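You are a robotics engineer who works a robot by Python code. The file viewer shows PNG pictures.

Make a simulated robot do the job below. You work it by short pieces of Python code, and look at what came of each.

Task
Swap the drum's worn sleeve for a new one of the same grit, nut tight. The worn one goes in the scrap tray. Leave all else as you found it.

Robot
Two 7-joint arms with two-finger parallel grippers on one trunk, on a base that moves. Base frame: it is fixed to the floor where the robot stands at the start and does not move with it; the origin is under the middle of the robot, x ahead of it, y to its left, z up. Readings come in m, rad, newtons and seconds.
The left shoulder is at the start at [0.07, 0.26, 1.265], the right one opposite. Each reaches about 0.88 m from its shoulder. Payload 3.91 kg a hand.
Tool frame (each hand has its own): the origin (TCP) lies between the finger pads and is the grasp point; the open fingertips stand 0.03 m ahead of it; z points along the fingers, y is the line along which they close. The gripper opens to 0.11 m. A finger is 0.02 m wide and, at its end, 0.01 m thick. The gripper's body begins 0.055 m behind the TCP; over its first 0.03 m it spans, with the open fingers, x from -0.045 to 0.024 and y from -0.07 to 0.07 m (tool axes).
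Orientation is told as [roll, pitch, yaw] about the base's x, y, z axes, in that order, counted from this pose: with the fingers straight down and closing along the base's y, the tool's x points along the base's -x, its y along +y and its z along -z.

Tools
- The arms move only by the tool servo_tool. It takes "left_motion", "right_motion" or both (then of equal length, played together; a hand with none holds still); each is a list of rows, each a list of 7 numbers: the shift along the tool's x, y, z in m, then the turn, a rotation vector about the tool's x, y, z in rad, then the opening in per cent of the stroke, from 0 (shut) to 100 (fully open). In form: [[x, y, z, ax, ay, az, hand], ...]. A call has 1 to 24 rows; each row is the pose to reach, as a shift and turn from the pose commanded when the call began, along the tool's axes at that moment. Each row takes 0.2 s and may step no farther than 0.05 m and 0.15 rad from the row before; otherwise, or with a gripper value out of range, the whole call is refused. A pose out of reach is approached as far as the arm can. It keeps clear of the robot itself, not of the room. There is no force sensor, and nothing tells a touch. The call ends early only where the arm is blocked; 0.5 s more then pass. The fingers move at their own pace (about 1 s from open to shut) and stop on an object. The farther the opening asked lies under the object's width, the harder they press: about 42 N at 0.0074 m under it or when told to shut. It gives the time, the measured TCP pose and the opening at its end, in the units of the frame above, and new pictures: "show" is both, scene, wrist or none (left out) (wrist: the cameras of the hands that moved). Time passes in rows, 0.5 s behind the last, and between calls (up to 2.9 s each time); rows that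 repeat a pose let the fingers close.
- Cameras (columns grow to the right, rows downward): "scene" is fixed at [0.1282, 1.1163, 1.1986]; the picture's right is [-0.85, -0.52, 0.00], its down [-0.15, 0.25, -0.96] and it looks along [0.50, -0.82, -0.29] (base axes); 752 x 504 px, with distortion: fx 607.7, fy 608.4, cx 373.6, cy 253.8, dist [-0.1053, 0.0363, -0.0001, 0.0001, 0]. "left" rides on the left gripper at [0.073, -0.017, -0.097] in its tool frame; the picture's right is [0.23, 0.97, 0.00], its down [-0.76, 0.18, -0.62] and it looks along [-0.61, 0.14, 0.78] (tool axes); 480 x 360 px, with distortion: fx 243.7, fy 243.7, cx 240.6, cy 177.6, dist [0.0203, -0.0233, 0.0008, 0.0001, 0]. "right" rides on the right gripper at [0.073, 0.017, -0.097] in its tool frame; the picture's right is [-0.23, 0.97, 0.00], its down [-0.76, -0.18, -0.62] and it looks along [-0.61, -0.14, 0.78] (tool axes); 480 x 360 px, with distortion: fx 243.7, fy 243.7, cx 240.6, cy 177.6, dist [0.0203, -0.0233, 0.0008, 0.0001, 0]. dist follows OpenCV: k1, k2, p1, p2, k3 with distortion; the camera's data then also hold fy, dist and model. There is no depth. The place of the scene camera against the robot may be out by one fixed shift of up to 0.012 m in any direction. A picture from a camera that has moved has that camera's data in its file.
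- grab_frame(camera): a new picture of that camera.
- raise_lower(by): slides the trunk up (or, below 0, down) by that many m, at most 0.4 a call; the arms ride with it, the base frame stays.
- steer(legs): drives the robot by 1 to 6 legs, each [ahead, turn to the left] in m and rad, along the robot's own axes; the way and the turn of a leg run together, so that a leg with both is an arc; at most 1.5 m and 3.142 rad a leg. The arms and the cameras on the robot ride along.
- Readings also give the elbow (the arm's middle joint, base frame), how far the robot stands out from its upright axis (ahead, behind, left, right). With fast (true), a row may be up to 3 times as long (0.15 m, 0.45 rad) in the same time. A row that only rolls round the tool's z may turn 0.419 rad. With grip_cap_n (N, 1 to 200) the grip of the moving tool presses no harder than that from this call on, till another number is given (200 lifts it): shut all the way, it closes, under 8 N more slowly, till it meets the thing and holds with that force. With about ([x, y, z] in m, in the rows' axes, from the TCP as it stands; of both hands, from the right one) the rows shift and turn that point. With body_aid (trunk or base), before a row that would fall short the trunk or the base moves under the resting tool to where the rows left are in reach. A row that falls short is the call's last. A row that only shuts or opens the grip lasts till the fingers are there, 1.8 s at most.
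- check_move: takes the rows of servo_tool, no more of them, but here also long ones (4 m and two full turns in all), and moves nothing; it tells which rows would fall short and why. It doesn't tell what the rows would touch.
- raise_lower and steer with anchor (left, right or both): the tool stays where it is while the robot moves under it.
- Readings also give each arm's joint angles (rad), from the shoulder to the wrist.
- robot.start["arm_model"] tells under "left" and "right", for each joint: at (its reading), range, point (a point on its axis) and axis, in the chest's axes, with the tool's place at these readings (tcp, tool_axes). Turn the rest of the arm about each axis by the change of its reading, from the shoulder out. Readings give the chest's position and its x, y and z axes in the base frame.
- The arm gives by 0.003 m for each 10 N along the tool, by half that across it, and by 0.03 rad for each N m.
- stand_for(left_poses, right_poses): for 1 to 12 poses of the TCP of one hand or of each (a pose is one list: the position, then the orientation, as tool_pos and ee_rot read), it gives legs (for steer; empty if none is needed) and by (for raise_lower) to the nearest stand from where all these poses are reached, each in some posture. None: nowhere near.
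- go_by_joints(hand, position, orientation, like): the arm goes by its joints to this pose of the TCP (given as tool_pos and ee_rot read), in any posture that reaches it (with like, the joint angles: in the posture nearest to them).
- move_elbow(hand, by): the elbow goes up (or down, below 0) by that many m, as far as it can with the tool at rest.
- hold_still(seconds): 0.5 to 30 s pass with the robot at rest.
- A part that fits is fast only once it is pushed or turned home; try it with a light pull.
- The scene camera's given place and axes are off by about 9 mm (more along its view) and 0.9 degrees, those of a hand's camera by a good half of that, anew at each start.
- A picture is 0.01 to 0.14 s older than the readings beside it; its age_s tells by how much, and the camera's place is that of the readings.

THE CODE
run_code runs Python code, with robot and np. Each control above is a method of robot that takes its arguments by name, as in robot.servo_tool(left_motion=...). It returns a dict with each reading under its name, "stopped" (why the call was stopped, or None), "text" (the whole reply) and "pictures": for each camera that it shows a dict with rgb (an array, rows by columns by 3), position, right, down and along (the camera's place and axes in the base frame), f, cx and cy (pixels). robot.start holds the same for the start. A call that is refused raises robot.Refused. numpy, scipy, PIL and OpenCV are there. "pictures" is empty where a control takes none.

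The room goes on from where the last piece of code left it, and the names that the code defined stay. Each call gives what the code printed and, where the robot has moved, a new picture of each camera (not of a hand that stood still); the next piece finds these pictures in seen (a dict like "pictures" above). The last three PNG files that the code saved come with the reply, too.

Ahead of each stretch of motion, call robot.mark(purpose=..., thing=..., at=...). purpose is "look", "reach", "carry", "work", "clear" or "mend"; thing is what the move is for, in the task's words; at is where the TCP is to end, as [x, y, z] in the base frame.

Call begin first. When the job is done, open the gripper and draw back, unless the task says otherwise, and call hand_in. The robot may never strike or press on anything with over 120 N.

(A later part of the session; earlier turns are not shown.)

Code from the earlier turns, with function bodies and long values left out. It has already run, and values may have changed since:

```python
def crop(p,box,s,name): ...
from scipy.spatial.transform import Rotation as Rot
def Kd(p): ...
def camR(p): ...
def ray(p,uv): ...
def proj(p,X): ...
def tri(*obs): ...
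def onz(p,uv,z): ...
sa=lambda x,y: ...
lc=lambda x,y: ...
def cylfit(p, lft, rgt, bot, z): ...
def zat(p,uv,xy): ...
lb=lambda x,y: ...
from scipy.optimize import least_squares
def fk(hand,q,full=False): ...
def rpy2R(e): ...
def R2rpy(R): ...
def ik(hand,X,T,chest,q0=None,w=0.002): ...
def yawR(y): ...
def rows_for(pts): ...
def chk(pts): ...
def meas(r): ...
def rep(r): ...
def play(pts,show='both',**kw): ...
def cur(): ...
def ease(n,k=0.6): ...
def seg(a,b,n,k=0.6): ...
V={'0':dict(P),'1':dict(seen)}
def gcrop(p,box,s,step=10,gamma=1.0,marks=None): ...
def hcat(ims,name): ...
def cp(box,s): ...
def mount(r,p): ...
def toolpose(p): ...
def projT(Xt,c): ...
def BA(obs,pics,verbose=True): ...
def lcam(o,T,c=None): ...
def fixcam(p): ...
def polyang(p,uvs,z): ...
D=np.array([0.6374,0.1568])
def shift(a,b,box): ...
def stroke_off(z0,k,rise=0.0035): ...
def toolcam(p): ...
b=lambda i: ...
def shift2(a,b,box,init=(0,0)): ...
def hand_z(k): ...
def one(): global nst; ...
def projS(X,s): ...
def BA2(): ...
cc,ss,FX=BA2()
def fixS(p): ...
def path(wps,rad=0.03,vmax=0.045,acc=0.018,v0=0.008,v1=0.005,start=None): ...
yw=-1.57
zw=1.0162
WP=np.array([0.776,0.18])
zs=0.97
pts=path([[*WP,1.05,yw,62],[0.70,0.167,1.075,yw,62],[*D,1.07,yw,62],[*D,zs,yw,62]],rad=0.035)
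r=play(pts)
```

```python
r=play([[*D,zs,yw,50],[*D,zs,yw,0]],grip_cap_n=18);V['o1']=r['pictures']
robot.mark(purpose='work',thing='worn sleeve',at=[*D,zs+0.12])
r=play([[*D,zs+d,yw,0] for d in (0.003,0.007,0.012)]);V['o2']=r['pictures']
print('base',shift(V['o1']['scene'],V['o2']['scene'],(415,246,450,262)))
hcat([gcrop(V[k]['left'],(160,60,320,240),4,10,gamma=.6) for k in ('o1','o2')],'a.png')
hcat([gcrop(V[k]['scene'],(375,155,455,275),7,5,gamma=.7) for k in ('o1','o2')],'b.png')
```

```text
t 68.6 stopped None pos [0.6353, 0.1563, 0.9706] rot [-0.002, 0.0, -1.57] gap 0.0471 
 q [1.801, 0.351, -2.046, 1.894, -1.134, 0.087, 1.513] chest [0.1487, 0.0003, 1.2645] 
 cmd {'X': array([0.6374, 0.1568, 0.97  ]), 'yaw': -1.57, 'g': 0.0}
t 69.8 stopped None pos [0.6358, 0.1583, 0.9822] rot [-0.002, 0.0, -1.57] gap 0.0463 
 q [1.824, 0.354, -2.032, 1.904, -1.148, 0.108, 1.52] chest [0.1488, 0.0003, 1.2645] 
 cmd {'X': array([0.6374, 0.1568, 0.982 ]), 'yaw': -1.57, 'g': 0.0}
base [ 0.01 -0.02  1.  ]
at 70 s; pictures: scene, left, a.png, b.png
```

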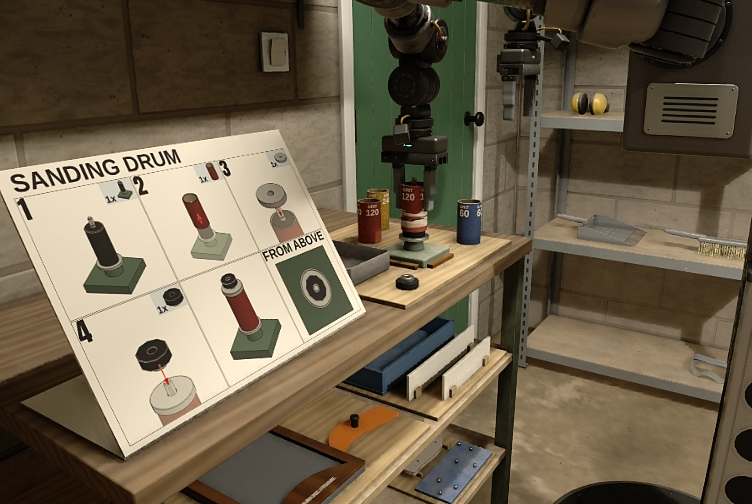

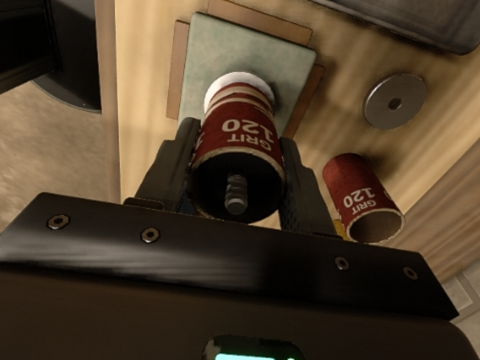

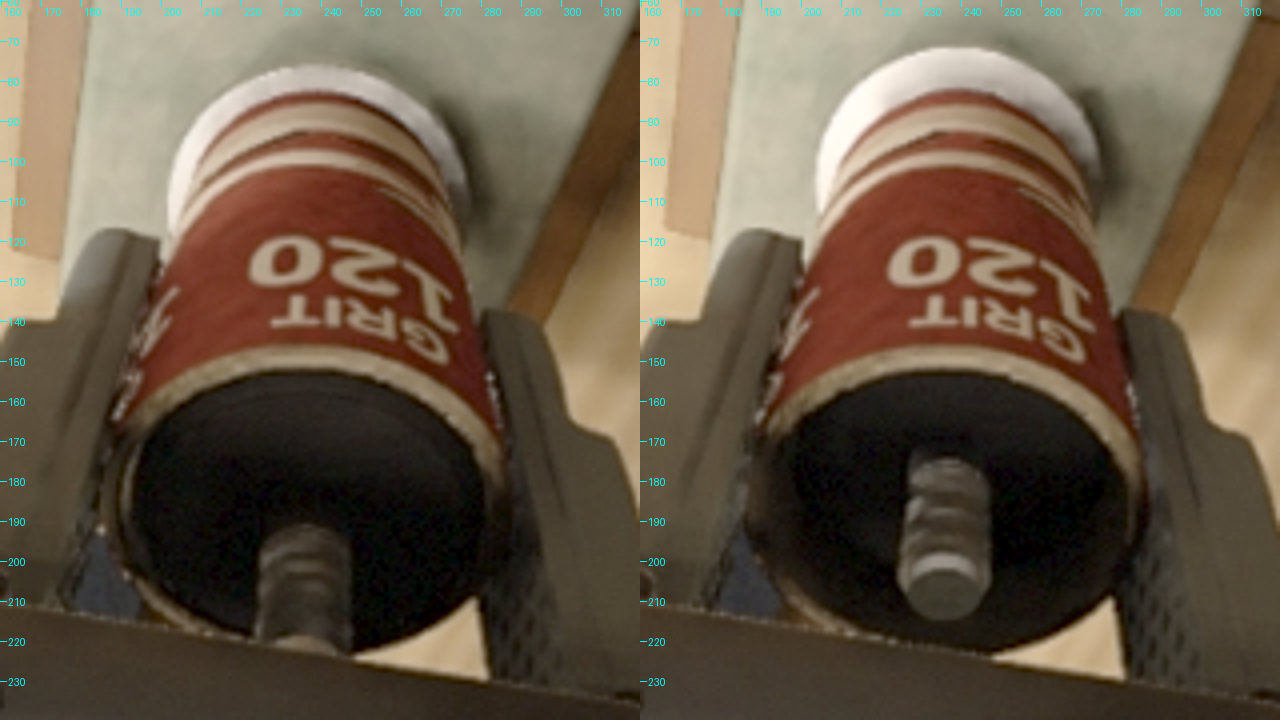

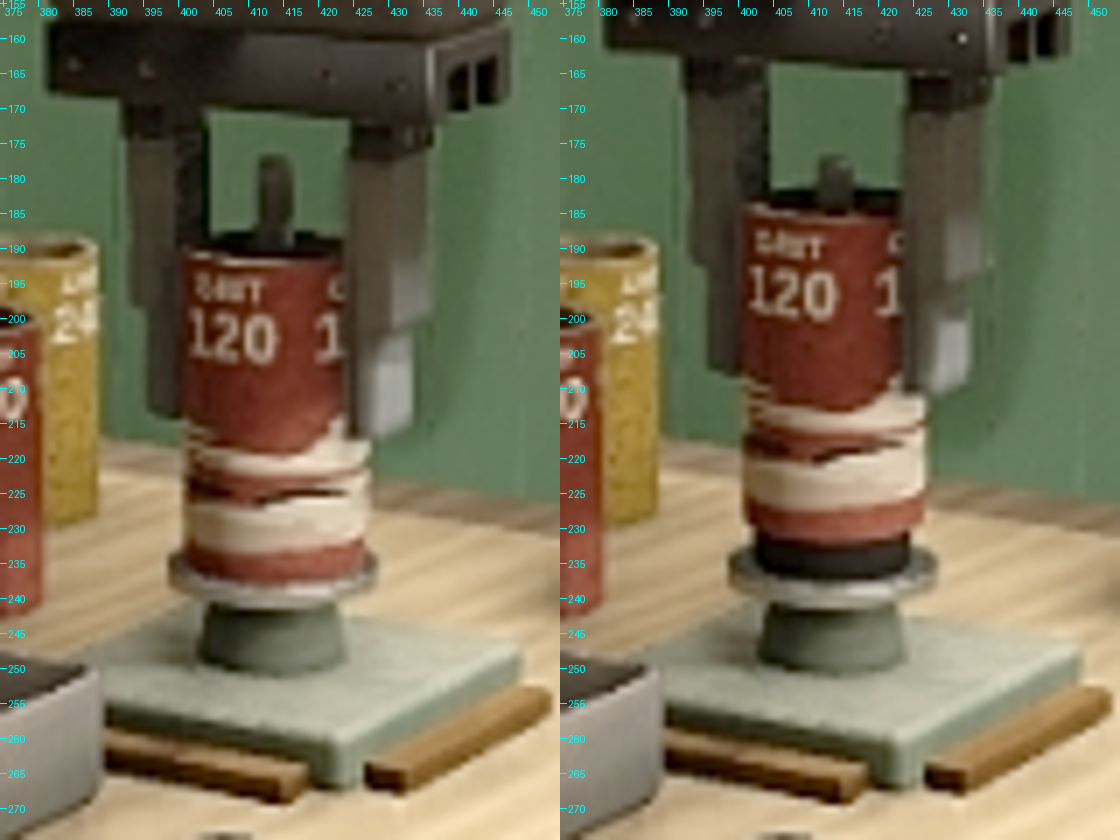

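```python
r=play(path([[*D,zs+0.122,yw,0]],vmax=0.02,acc=0.008,v0=0.006,v1=0.008));V['o3']=r['pictures']
print('base',shift(V['o1']['scene'],V['o3']['scene'],(415,246,450,262)))
hcat([gcrop(V['o3']['left'],(160,40,320,240),4,10,gamma=.6),gcrop(V['o3']['scene'],(375,110,455,275),5,5,gamma=.7)],'a.png')
```

```text
t 71.7 stopped None pos [0.6345, 0.1566, 1.0908] rot [-0.002, 0.002, -1.57] gap 0.046 
 q [2.066, 0.368, -1.991, 1.941, -1.192, 0.349, 1.545] chest [0.1483, 0.0001, 1.2642] 
 cmd {'X': array([0.6374, 0.1568, 1.092 ]), 'yaw': -1.57, 'g': 0.0}
base [-0.01  0.02  1.  ]
at 72 s; pictures: scene, left, a.png
```

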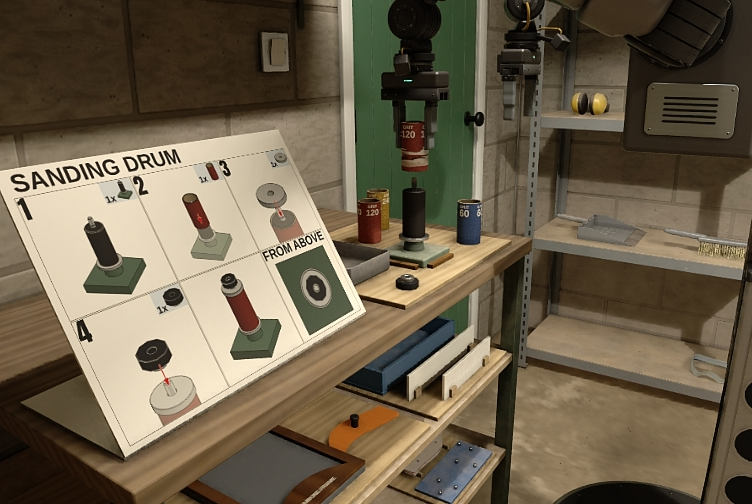

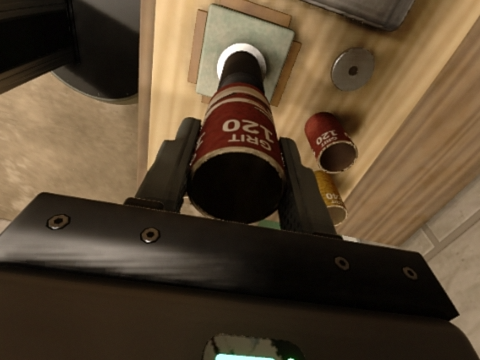

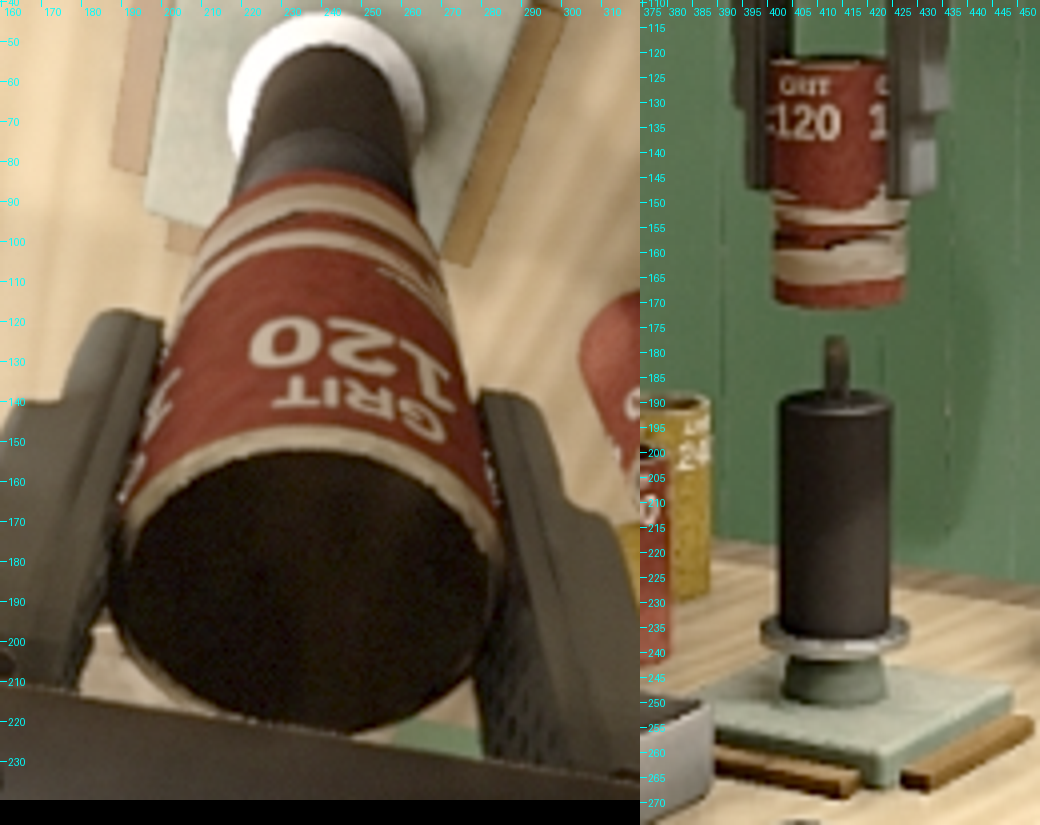

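```python
TP=np.array([0.712,0.28]);yt=-1.2
robot.mark(purpose='carry',thing='worn sleeve',at=[*TP,0.931])
pts=path([[0.675,0.22,1.095,-1.38,0],[*TP,1.05,yt,0],[*TP,0.931,yt,0]],rad=0.04,vmax=0.04,acc=0.011,v0=0.005,v1=0.003)
print(np.array(pts));print(robot.check_move(left_motion=rows_for(pts))['text'])
r=play(pts);V['o4']=r['pictures']
hcat([gcrop(V['o4']['left'],(160,40,320,240),4,10,gamma=.6),gcrop(V['o4']['scene'],(310,160,410,300),5,5,gamma=.7)],'a.png')
```

```text
[[ 0.6425  0.1654  1.0924 -1.5441  0.    ]
 [ 0.6529  0.1829  1.0932 -1.4915  0.    ]
 [ 0.6686  0.2092  1.0919 -1.4125  0.    ]
 [ 0.6874  0.24    1.0794 -1.3199  0.    ]
 [ 0.7036  0.2663  1.0563 -1.241   0.    ]
 [ 0.7115  0.2791  1.0231 -1.2026  0.    ]
 [ 0.712   0.28    0.9923 -1.2     0.    ]
 [ 0.712   0.28    0.9677 -1.2     0.    ]
 [ 0.712   0.28    0.9492 -1.2     0.    ]
 [ 0.712   0.28    0.937  -1.2     0.    ]
 [ 0.712   0.28    0.931  -1.2     0.    ]]
every row is in reach
t 74.4 stopped None pos [0.7098, 0.2796, 0.9304] rot [0.005, 0.004, -1.2] gap 0.046 
 q [1.754, 0.518, -2.182, 1.583, -1.054, 0.148, 1.428] chest [0.1491, 0.0006, 1.262] 
 cmd {'X': array([0.712, 0.28 , 0.931]), 'yaw': -1.2, 'g': 0.0}
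at 74 s; pictures: scene, left, a.png
```

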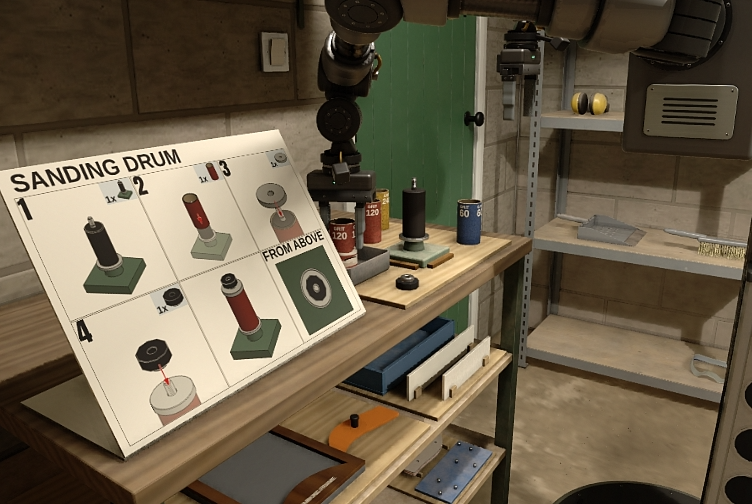

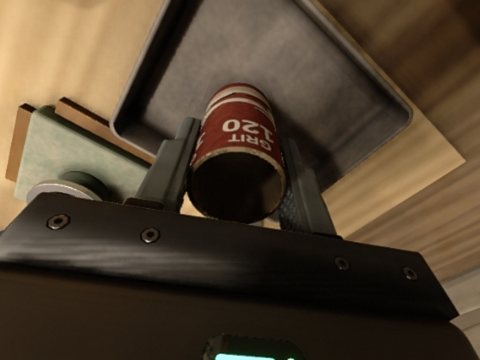

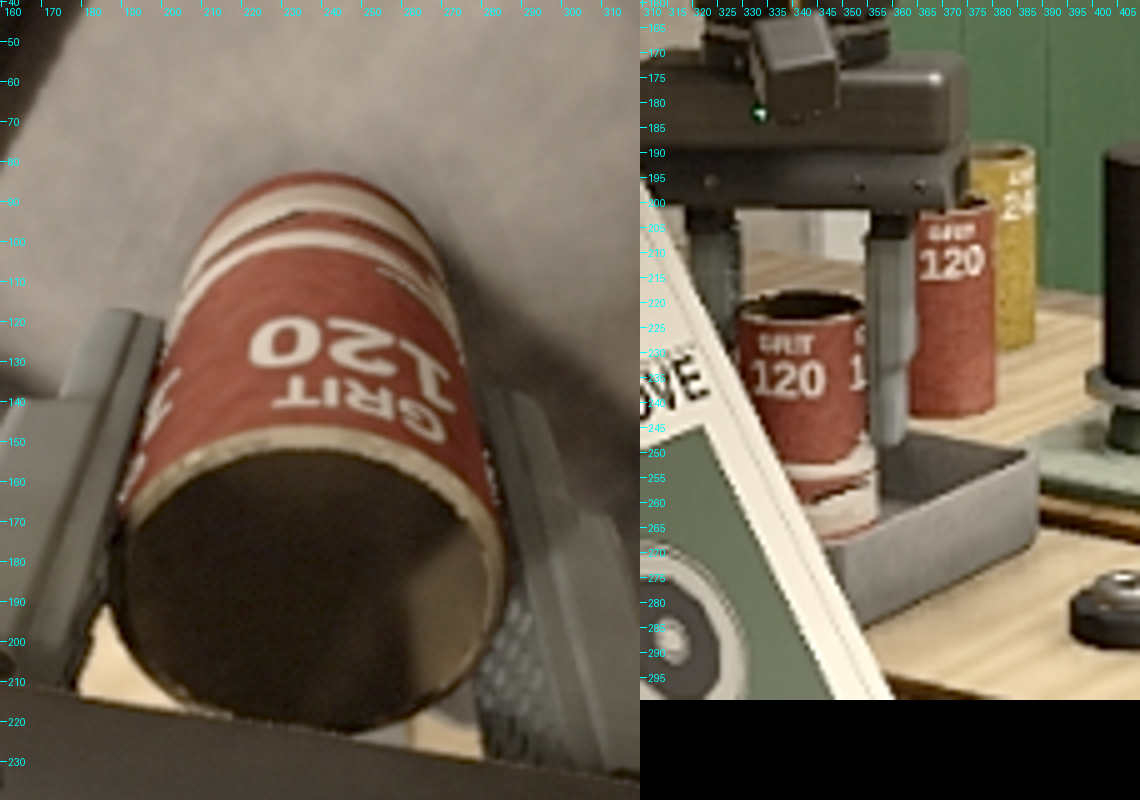

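```python
print(onz(fixcam(V['o2']['left']),(376,227),0.9435),onz(fixcam(V['o3']['left']),(337,156),0.9435))
robot.mark(purpose='clear',thing='worn sleeve',at=[*TP,0.931])
r=play([[*TP,0.9305,yt,62]]);V['o5']=r['pictures']
RP=np.array([0.7708,0.0967]);zr=0.927
robot.mark(purpose='reach',thing='new 120 sleeve',at=[*RP,zr])
pts=path([[*TP,1.01,yt,62],[*RP,1.01,yw,62],[*RP,zr,yw,62]],rad=0.03)
print(np.array(pts));print(robot.check_move(left_motion=rows_for(pts))['text'])
r=play(pts);V['r0']=r['pictures']
hcat([gcrop(V[k]['left'],(160,60,320,240),4,10,gamma=.6) for k in ('o0','r0')],'a.png')
```

```text
[0.7706 0.0984 0.9435] [0.7689 0.0976 0.9435]
t 74.9 stopped None pos [0.71, 0.2797, 0.9301] rot [0.005, 0.004, -1.2] gap 0.0683 
 q [1.752, 0.518, -2.182, 1.581, -1.054, 0.148, 1.428] chest [0.1491, 0.0005, 1.262] 
 cmd {'X': array([0.712 , 0.28  , 0.9305]), 'yaw': -1.2, 'g': 62.0}
[[ 0.712   0.28    0.9472 -1.2    62.    ]
 [ 0.712   0.2799  0.9814 -1.2001 62.    ]
 [ 0.7203  0.2542  1.0099 -1.2522 62.    ]
 [ 0.7339  0.2118  1.01   -1.3376 62.    ]
 [ 0.7474  0.1695  1.01   -1.423  62.    ]
 [ 0.761   0.1272  1.01   -1.5084 62.    ]
 [ 0.7705  0.0975  0.9892 -1.5683 62.    ]
 [ 0.7708  0.0967  0.9579 -1.57   62.    ]
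 [ 0.7708  0.0967  0.9372 -1.57   62.    ]
 [ 0.7708  0.0967  0.927  -1.57   62.    ]]
every row is in reach
t 77.4 stopped None pos [0.7674, 0.0973, 0.9251] rot [0.002, 0.002, -1.568] gap 0.0683 
 q [1.684, 0.016, -2.213, 1.117, -1.026, 0.367, 1.171] chest [0.1491, -0.0005, 1.265] 
 cmd {'X': array([0.7708, 0.0967, 0.927 ]), 'yaw': -1.57, 'g': 62.0}
at 77 s; pictures: scene, left, a.png
```

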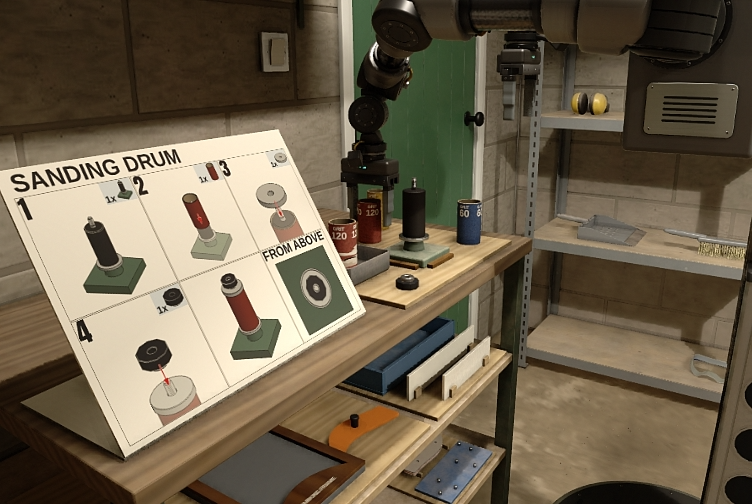

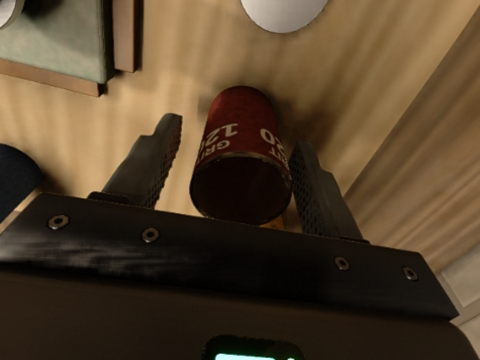

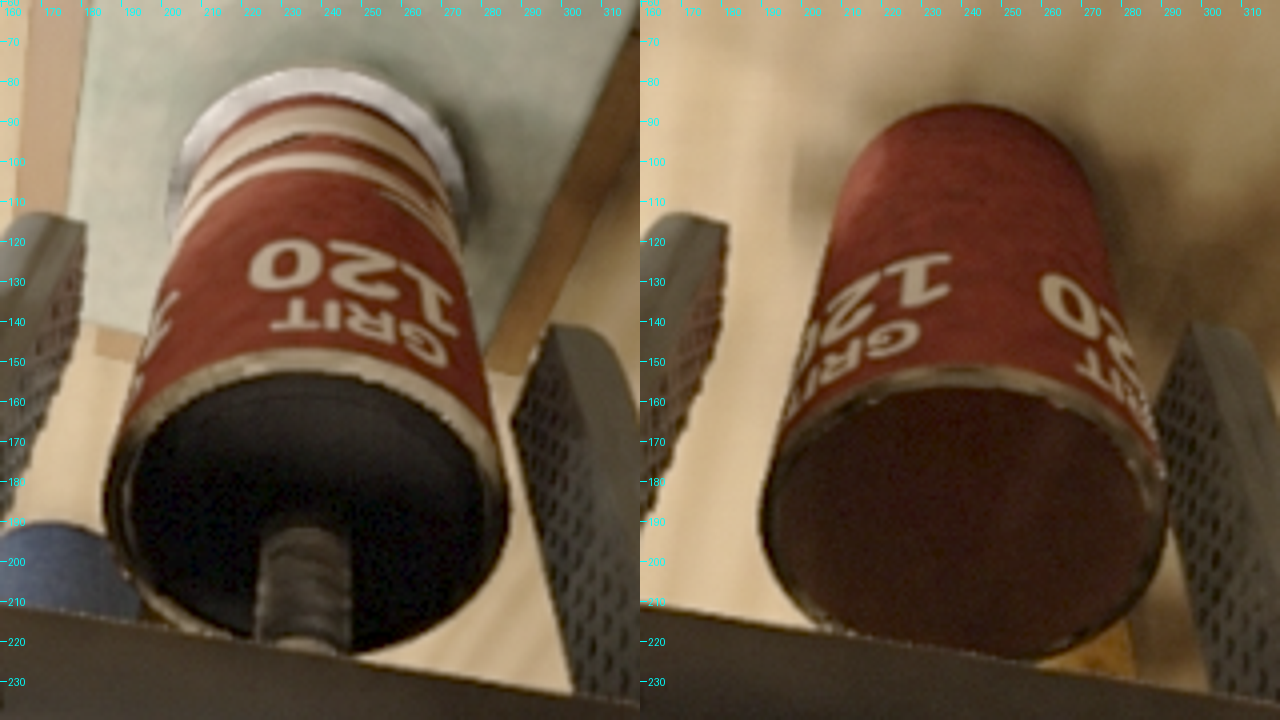

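```python
from scipy.ndimage import map_coordinates, gaussian_filter
def circ(c,rad,ang,T=np.eye(3)):
    a=np.radians(ang);return np.array(c)+rad*(np.outer(np.cos(a),T[:,0])+np.outer(np.sin(a),T[:,1]))
def edgefit(p,model,x0,sig,reach=(5,3,1.5),pf=None):
    # model(x)-> list of 3D polylines (tool frame); finds the strongest colour edge along the normals
    pf=pf or (lambda X:projT(X,cc))
    im=np.stack([gaussian_filter((p['rgb'][...,i]/255.)**0.5,0.6) for i in range(3)],-1);x=np.array(x0,float)
    for R in reach:
        tg=[];ns=[];ws=[]
        for X in model(x):
            u=pf(X);t=np.gradient(u,axis=0);n=np.c_[t[:,1],-t[:,0]];n/=np.linalg.norm(n,axis=1)[:,None];s=np.arange(-R,R+.01,0.1)
            for ui,ni in zip(u,n):
                def smp(o): 
                    q=ui+np.outer(s+o,ni);return np.stack([map_coordinates(im[...,i],[q[:,1],q[:,0]],order=3 if False else 1) for i in range(3)],-1)
                g=np.linalg.norm(smp(.5)-smp(-.5),axis=1);j=g.argmax();w=np.clip(g-0.7*g[j],0,None)*(np.abs(s-s[j])<1.0)
                tg.append(ui+ni*(s@w/max(w.sum(),1e-9)));ns.append(ni);ws.append(min(g[j]/0.06,1))
        tg,ns,ws=map(np.array,(tg,ns,ws))
        f=lambda y:np.r_[ws*((pf(np.vstack(model(y)))-tg)*ns).sum(1)/0.4,(y-x0)/np.array(sig)]
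        o=least_squares(f,x,loss='soft_l1',x_scale=1e-3);x=o.x
    return x,np.median(np.abs(o.fun))*0.4,pf(np.vstack(model(x)))
def sleeve_model(x):
    c=x[:3];rad,Ln=x[3:5];T=Rot.from_rotvec([x[5],x[6],0]).as_matrix()
    return [circ(c,rad,np.arange(-60,40,5),T),circ(c,rad,np.arange(-125,-80,5),T),circ(c,rad,np.arange(140,170,5),T),circ(c+T[:,2]*Ln,rad,np.arange(-70,45,5),T)]
out={}
for k,x0 in [('o0',[0,0,-0.017]),('o3',[0,0,-0.017]),('r0',[-0.001,0.002,-0.018])]:
    x,e,u=edgefit(V[k]['left'],sleeve_model,np.r_[x0,0.0238,0.085,0,0],[.01,.01,.01,.0001,.0002,.001,.001],reach=(2.5,2,1.5));print(k,x,e);out[k]=u
hcat([gcrop(V[k]['left'],(175,70,305,230),3.4,10,gamma=.6,marks=out[k]) for k in out],'a.png')
```

```text
o0 [-0.0018  0.0005 -0.0123  0.0241  0.0849 -0.0003 -0.0009] 0.15058084482272768
o3 [-0.0036  0.001  -0.013   0.0237  0.0851  0.      0.0082] 0.2641028573696247
r0 [-0.0044  0.0024 -0.0132  0.0237  0.0851  0.0003  0.027 ] 0.24555134341773535
at 77 s; pictures: a.png
```

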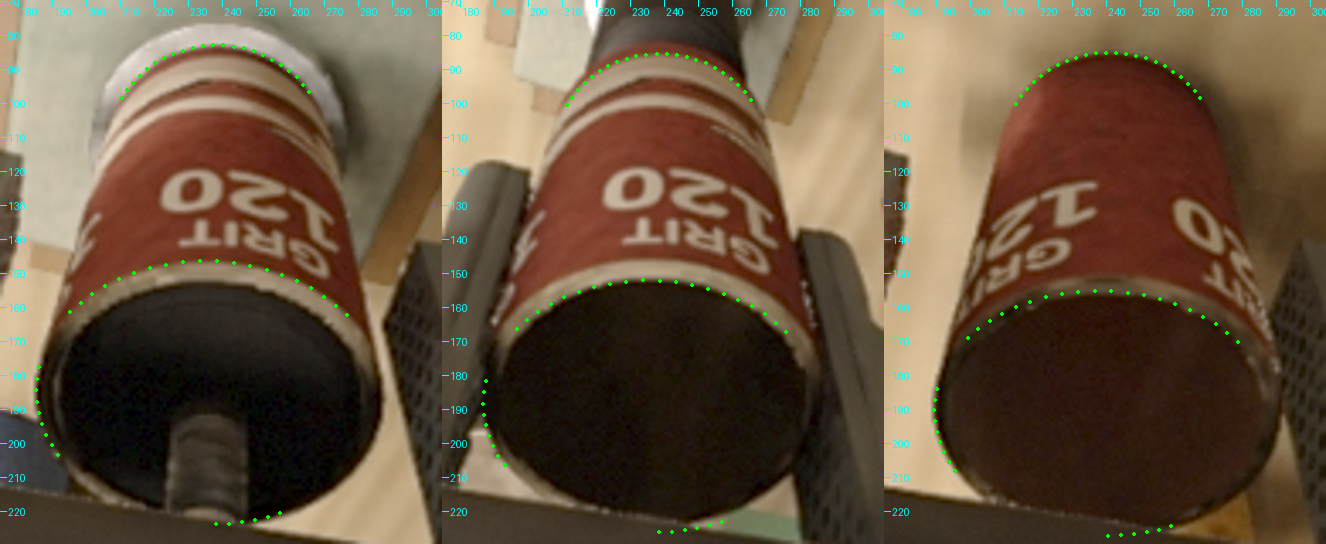

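```python
RP=RP+[0.002,-0.0003];zr=0.929
r=play([[*RP,zr,yw,54],[*RP,zr,yw,0]],grip_cap_n=18);V['r1']=r['pictures']
robot.mark(purpose='carry',thing='new 120 sleeve',at=[*D,zs])
pts=path([[*RP,1.00,yw,0],[0.74,0.11,1.105,yw,0],[*D,1.11,yw,0],[*D,1.092,yw,0]],rad=0.04,vmax=0.04,acc=0.011,v0=0.005,v1=0.004)
print(np.array(pts));print(robot.check_move(left_motion=rows_for(pts))['text'])
r=play(pts);V['r2']=r['pictures']
hcat([gcrop(V[k]['left'],(175,40,305,230),3.4,10,gamma=.6) for k in ('o3','r1','r2')],'a.png')
hcat([gcrop(V[k]['scene'],(385,115,445,205),9,5,gamma=.7) for k in ('o3','r2')],'b.png')
```

```text
t 79.1 stopped None pos [0.7716, 0.0956, 0.9284] rot [0.002, 0.002, -1.568] gap 0.0453 
 q [1.686, 0.009, -2.215, 1.098, -1.03, 0.38, 1.162] chest [0.149, -0.0008, 1.265] 
 cmd {'X': array([0.7728, 0.0964, 0.929 ]), 'yaw': -1.57, 'g': 0.0}
[[ 0.7728  0.0964  0.9385 -1.57    0.    ]
 [ 0.7728  0.0964  0.9578 -1.57    0.    ]
 [ 0.7717  0.0969  0.9866 -1.57    0.    ]
 [ 0.7652  0.0995  1.0227 -1.57    0.    ]
 [ 0.7545  0.104   1.0584 -1.57    0.    ]
 [ 0.7387  0.1108  1.0913 -1.57    0.    ]
 [ 0.7098  0.1238  1.1062 -1.57    0.    ]
 [ 0.6827  0.1362  1.1078 -1.57    0.    ]
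 [ 0.6607  0.1462  1.1085 -1.57    0.    ]
 [ 0.6442  0.1537  1.1067 -1.57    0.    ]
 [ 0.6374  0.1568  1.0987 -1.57    0.    ]
 [ 0.6374  0.1568  1.092  -1.57    0.    ]]
every row is in reach
t 82.0 stopped None pos [0.6349, 0.1565, 1.0916] rot [0.002, 0.002, -1.568] gap 0.0452 
 q [2.051, 0.377, -1.967, 1.943, -1.216, 0.337, 1.541] chest [0.1491, -0.0008, 1.2647] 
 cmd {'X': array([0.6374, 0.1568, 1.092 ]), 'yaw': -1.57, 'g': 0.0}
at 82 s; pictures: scene, left, a.png, b.png
```

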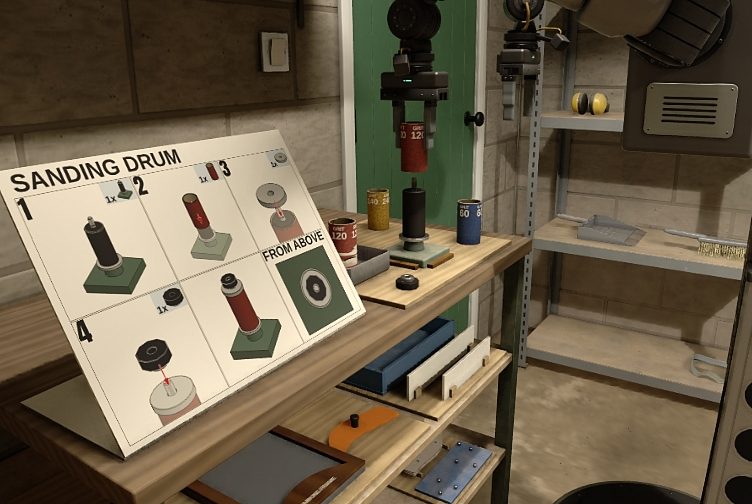

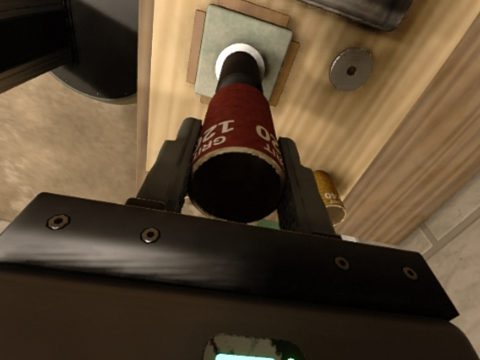

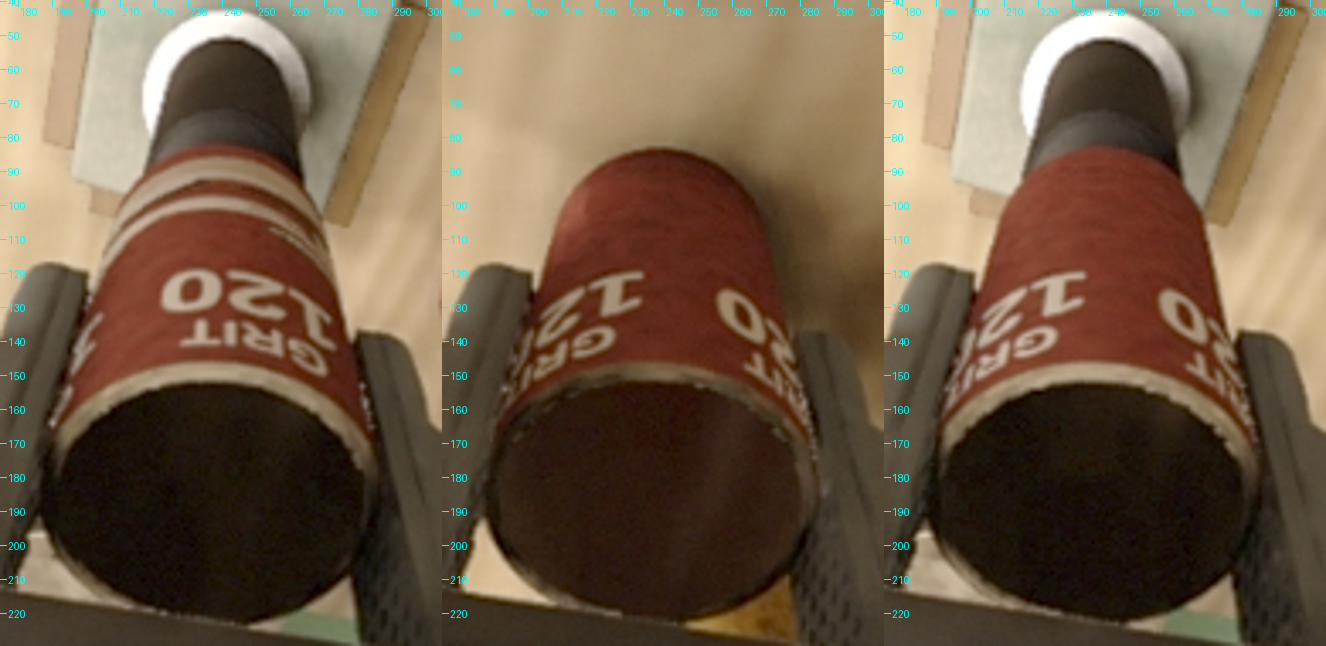

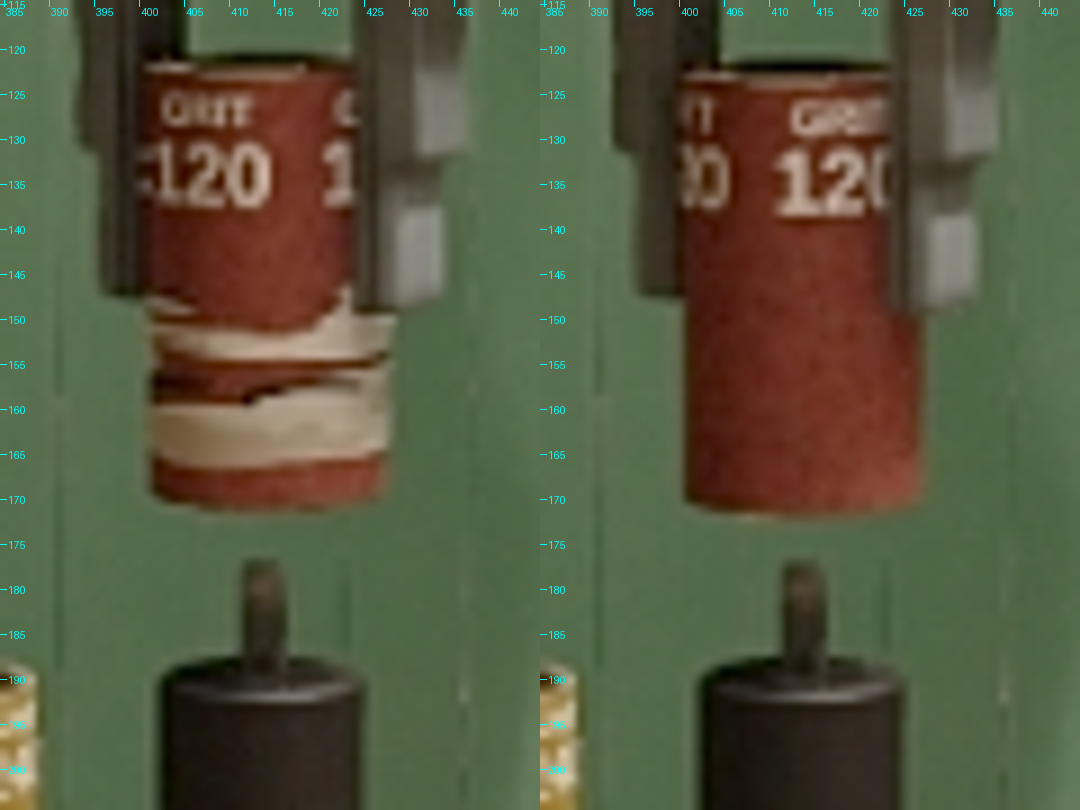

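```python
r=play([[*D,z,yw,0] for z in (1.082,1.070,1.061,1.055,1.051,1.047)]);V['r3']=r['pictures']
hcat([gcrop(V['r3']['left'],(175,40,305,230),4,10,gamma=.6),gcrop(V['r3']['scene'],(385,135,445,225),9,5,gamma=.7)],'a.png')
```

```text
t 83.6 stopped None pos [0.6356, 0.1572, 1.0461] rot [0.004, 0.005, -1.569] gap 0.0451 
 q [1.972, 0.363, -2.011, 1.948, -1.171, 0.241, 1.555] chest [0.1503, -0.0007, 1.2634] 
 cmd {'X': array([0.6374, 0.1568, 1.047 ]), 'yaw': -1.57, 'g': 0.0}
at 84 s; pictures: scene, left, a.png
```

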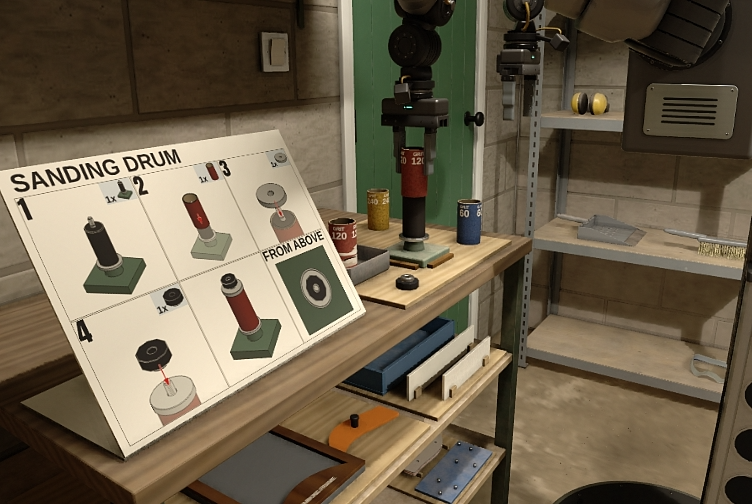

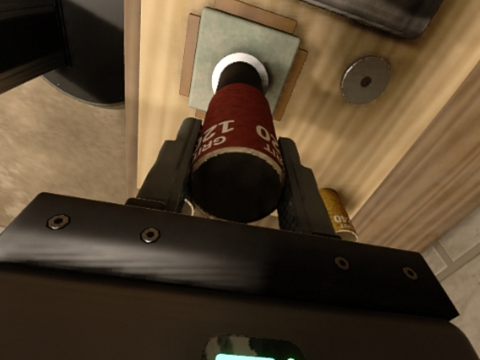

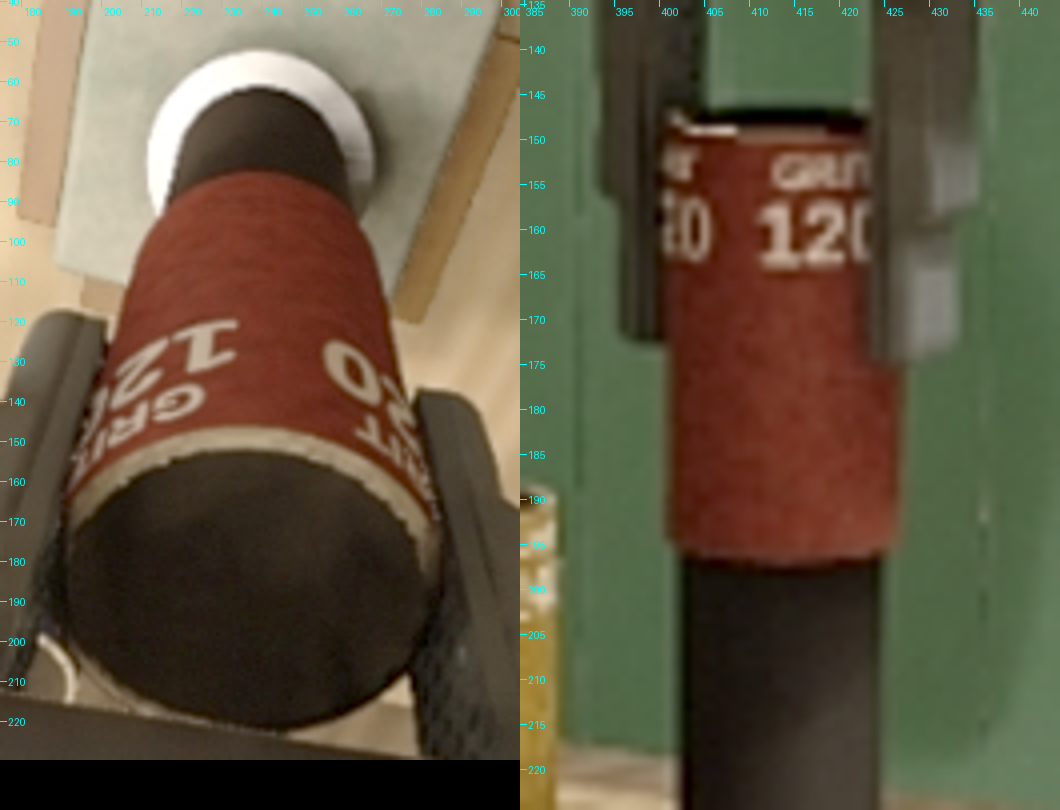

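```python
robot.mark(purpose='work',thing='new 120 sleeve',at=[*D,zs])
r=play(path([[*D,zs-0.0015,yw,0]],vmax=0.018,acc=0.008,v0=0.006,v1=0.003));V['r4']=r['pictures']
hcat([gcrop(V[k]['scene'],(385,165,445,255),9,5,gamma=.7) for k in ('o1','r4')],'a.png')
```

```text
t 85.3 stopped None pos [0.6351, 0.1569, 0.9714] rot [0.003, 0.002, -1.569] gap 0.0452 
 q [1.824, 0.342, -2.079, 1.897, -1.101, 0.094, 1.52] chest [0.1479, -0.0005, 1.2634] 
 cmd {'X': array([0.6374, 0.1568, 0.9685]), 'yaw': -1.57, 'g': 0.0}
at 85 s; pictures: scene, left, a.png
```

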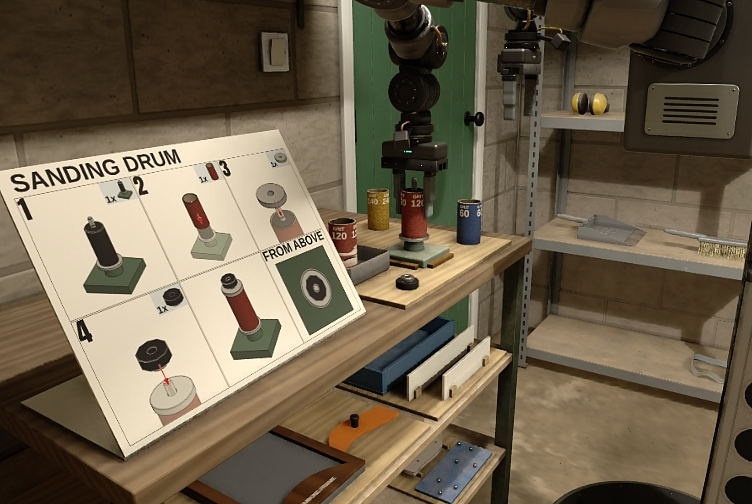

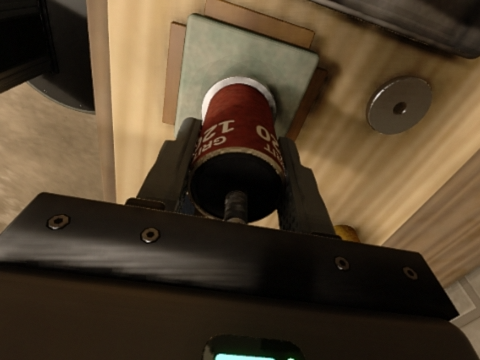

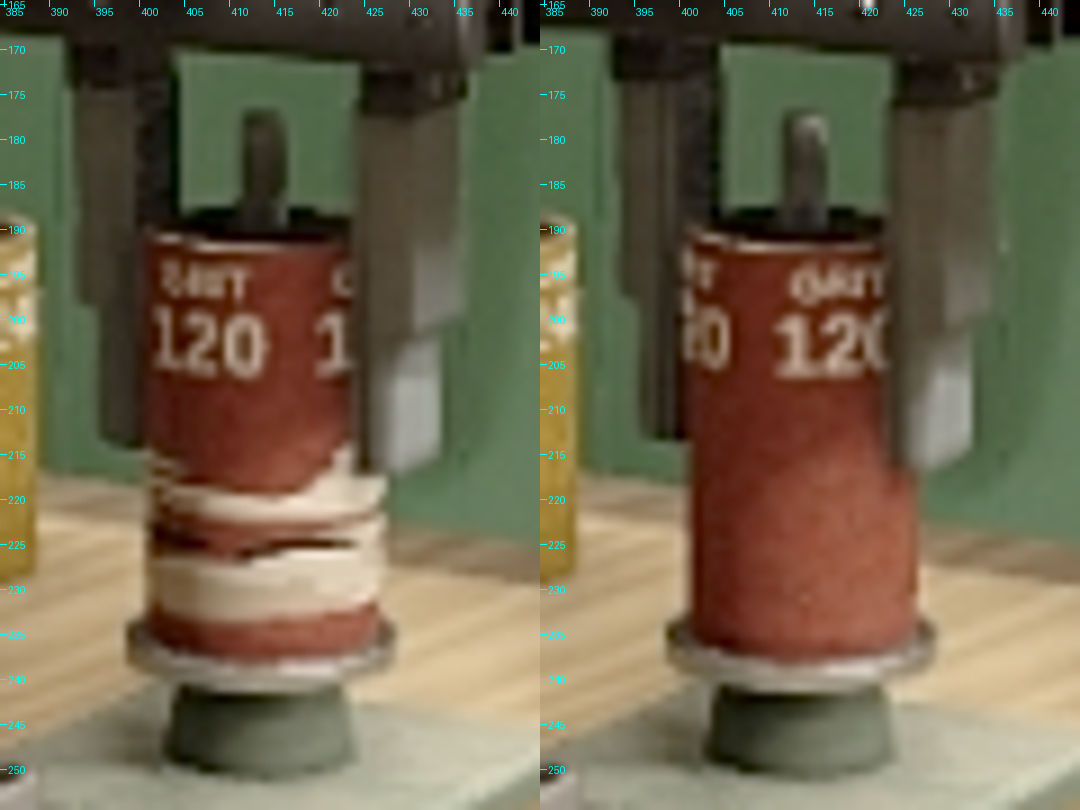

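```python
robot.mark(purpose='clear',thing='new 120 sleeve',at=[*D,zs])
r=play([[*D,zs,yw,62]],show='none')
zw2=0.889
robot.mark(purpose='reach',thing='washer',at=[*WP,zw2])
pts=path([[*D,1.07,yw,62],[0.70,0.167,1.075,yw,62],[*WP,1.04,yw,62],[*WP,zw2,yw,62]],rad=0.03,v1=0.003)
print(np.array(pts))
r=play(pts);V['w5']=r['pictures']
hcat([gcrop(V[k]['left'],(170,70,310,210),3.2,10,gamma=.6) for k in ('w3','w4','w5')],'a.png')
def washer_model(x):
    c=x[:3];rad=x[3];T=Rot.from_rotvec([x[4],x[5],0]).as_matrix()
    return [circ(c,rad,np.arange(115,250,6),T),circ(c,x[6],np.arange(0,360,15),T),circ(c,rad,np.arange(-50,50,6),T)]
```

```text
t 86.1 stopped None pos [0.6333, 0.1565, 0.9698] rot [0.003, 0.002, -1.569] gap 0.0682 
 q [1.82, 0.342, -2.079, 1.902, -1.1, 0.089, 1.527] chest [0.1482, -0.0005, 1.2624] 
 cmd {'X': array([0.6374, 0.1568, 0.97  ]), 'yaw': -1.57, 'g': 62.0}
[[ 0.6374  0.1568  0.9852 -1.57   62.    ]
 [ 0.6374  0.1568  1.0158 -1.57   62.    ]
 [ 0.6407  0.1573  1.0568 -1.57   62.    ]
 [ 0.6761  0.1631  1.073  -1.57   62.    ]
 [ 0.7166  0.1699  1.0668 -1.57   62.    ]
 [ 0.7542  0.1763  1.0497 -1.57   62.    ]
 [ 0.7757  0.1799  1.0161 -1.57   62.    ]
 [ 0.776   0.18    0.9745 -1.57   62.    ]
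 [ 0.776   0.18    0.9392 -1.57   62.    ]
 [ 0.776   0.18    0.9132 -1.57   62.    ]
 [ 0.776   0.18    0.8964 -1.57   62.    ]
 [ 0.776   0.18    0.889  -1.57   62.    ]]
t 88.9 stopped None pos [0.7733, 0.1808, 0.8879] rot [0.001, 0.002, -1.569] gap 0.0682 
 q [1.611, 0.178, -2.204, 1.121, -1.009, 0.293, 1.021] chest [0.1487, -0.0001, 1.2662] 
 cmd {'X': array([0.776, 0.18 , 0.889]), 'yaw': -1.57, 'g': 62.0}
at 89 s; pictures: scene, left, a.png
```

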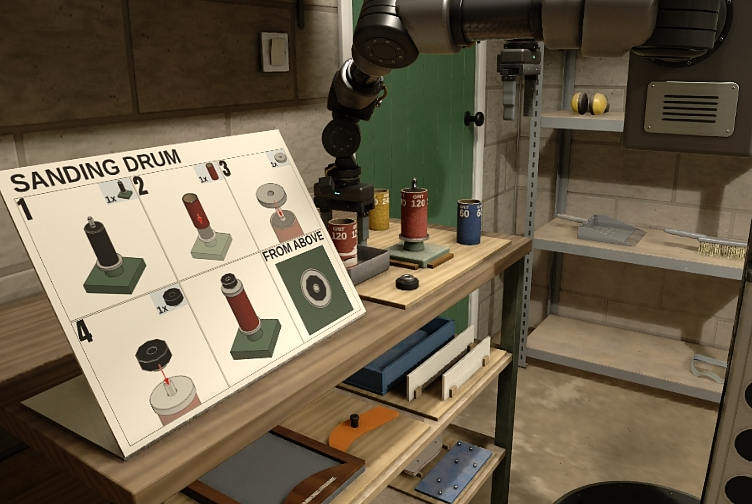

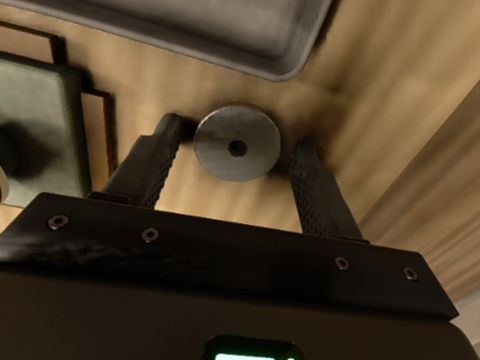

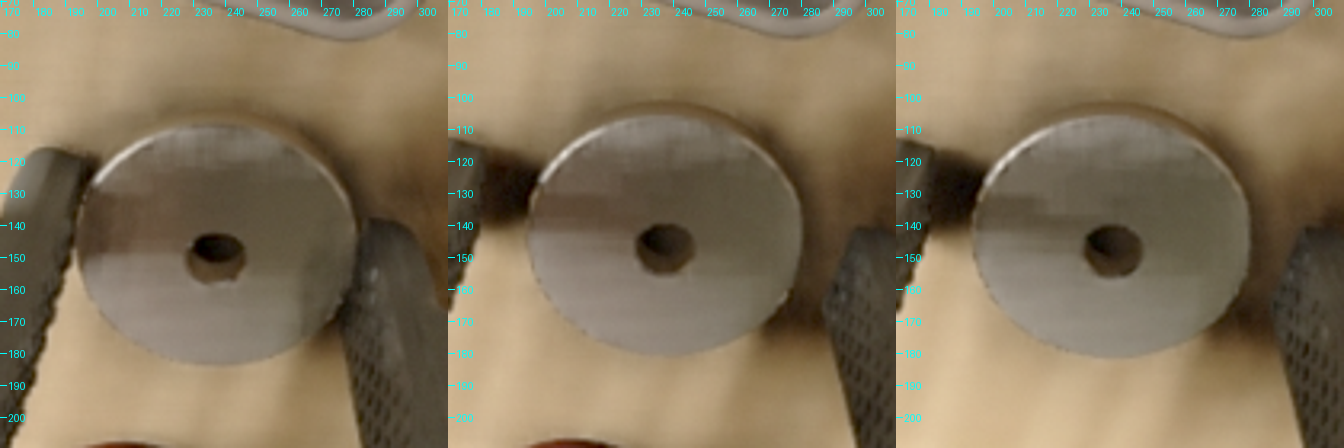

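```python
r=play([[*WP,zw2,yw,52],[*WP,zw2,yw,0]],grip_cap_n=15);V['w6']=r['pictures']
assert 0.049<r['left_finger_gap']<0.054
robot.mark(purpose='carry',thing='washer',at=[*D,zw])
pts=path([[*WP,1.04,yw,0],[0.68,0.164,1.066,yw,0],[*D,1.062,yw,0],[*D,1.046,yw,0]],rad=0.04,vmax=0.035,acc=0.008,v0=0.003,v1=0.004)
print(np.array(pts))
r=play(pts);V['w7']=r['pictures']
hcat([gcrop(V[k]['left'],(170,70,310,210),3.2,10,gamma=.6) for k in ('w2','w6','w7')],'a.png')
hcat([gcrop(V[k]['scene'],(385,145,445,215),10,5,gamma=.7) for k in ('w2','w7')],'b.png')
```

```text
t 90.8 stopped None pos [0.7731, 0.1811, 0.8879] rot [0.001, 0.0, -1.569] gap 0.0515 
 q [1.609, 0.18, -2.203, 1.122, -1.009, 0.293, 1.019] chest [0.1485, -0.0002, 1.2661] 
 cmd {'X': array([0.776, 0.18 , 0.889]), 'yaw': -1.57, 'g': 0.0}
[[ 0.776   0.18    0.8953 -1.57    0.    ]
 [ 0.776   0.18    0.9087 -1.57    0.    ]
 [ 0.776   0.18    0.9291 -1.57    0.    ]
 [ 0.776   0.18    0.9566 -1.57    0.    ]
 [ 0.776   0.18    0.9892 -1.57    0.    ]
 [ 0.7724  0.1794  1.0216 -1.57    0.    ]
 [ 0.7511  0.1758  1.0452 -1.57    0.    ]
 [ 0.7218  0.171   1.0547 -1.57    0.    ]
 [ 0.6959  0.1666  1.0609 -1.57    0.    ]
 [ 0.6737  0.1629  1.064  -1.57    0.    ]
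 [ 0.6555  0.1599  1.0636 -1.57    0.    ]
 [ 0.6419  0.1576  1.0601 -1.57    0.    ]
 [ 0.6374  0.1568  1.0519 -1.57    0.    ]
 [ 0.6374  0.1568  1.046  -1.57    0.    ]]
t 93.9 stopped None pos [0.6355, 0.1567, 1.0452] rot [0.001, 0.0, -1.569] gap 0.0515 
 q [1.963, 0.368, -2.002, 1.944, -1.176, 0.239, 1.548] chest [0.1488, -0.0002, 1.2638] 
 cmd {'X': array([0.6374, 0.1568, 1.046 ]), 'yaw': -1.57, 'g': 0.0}
at 94 s; pictures: scene, left, a.png, b.png
```

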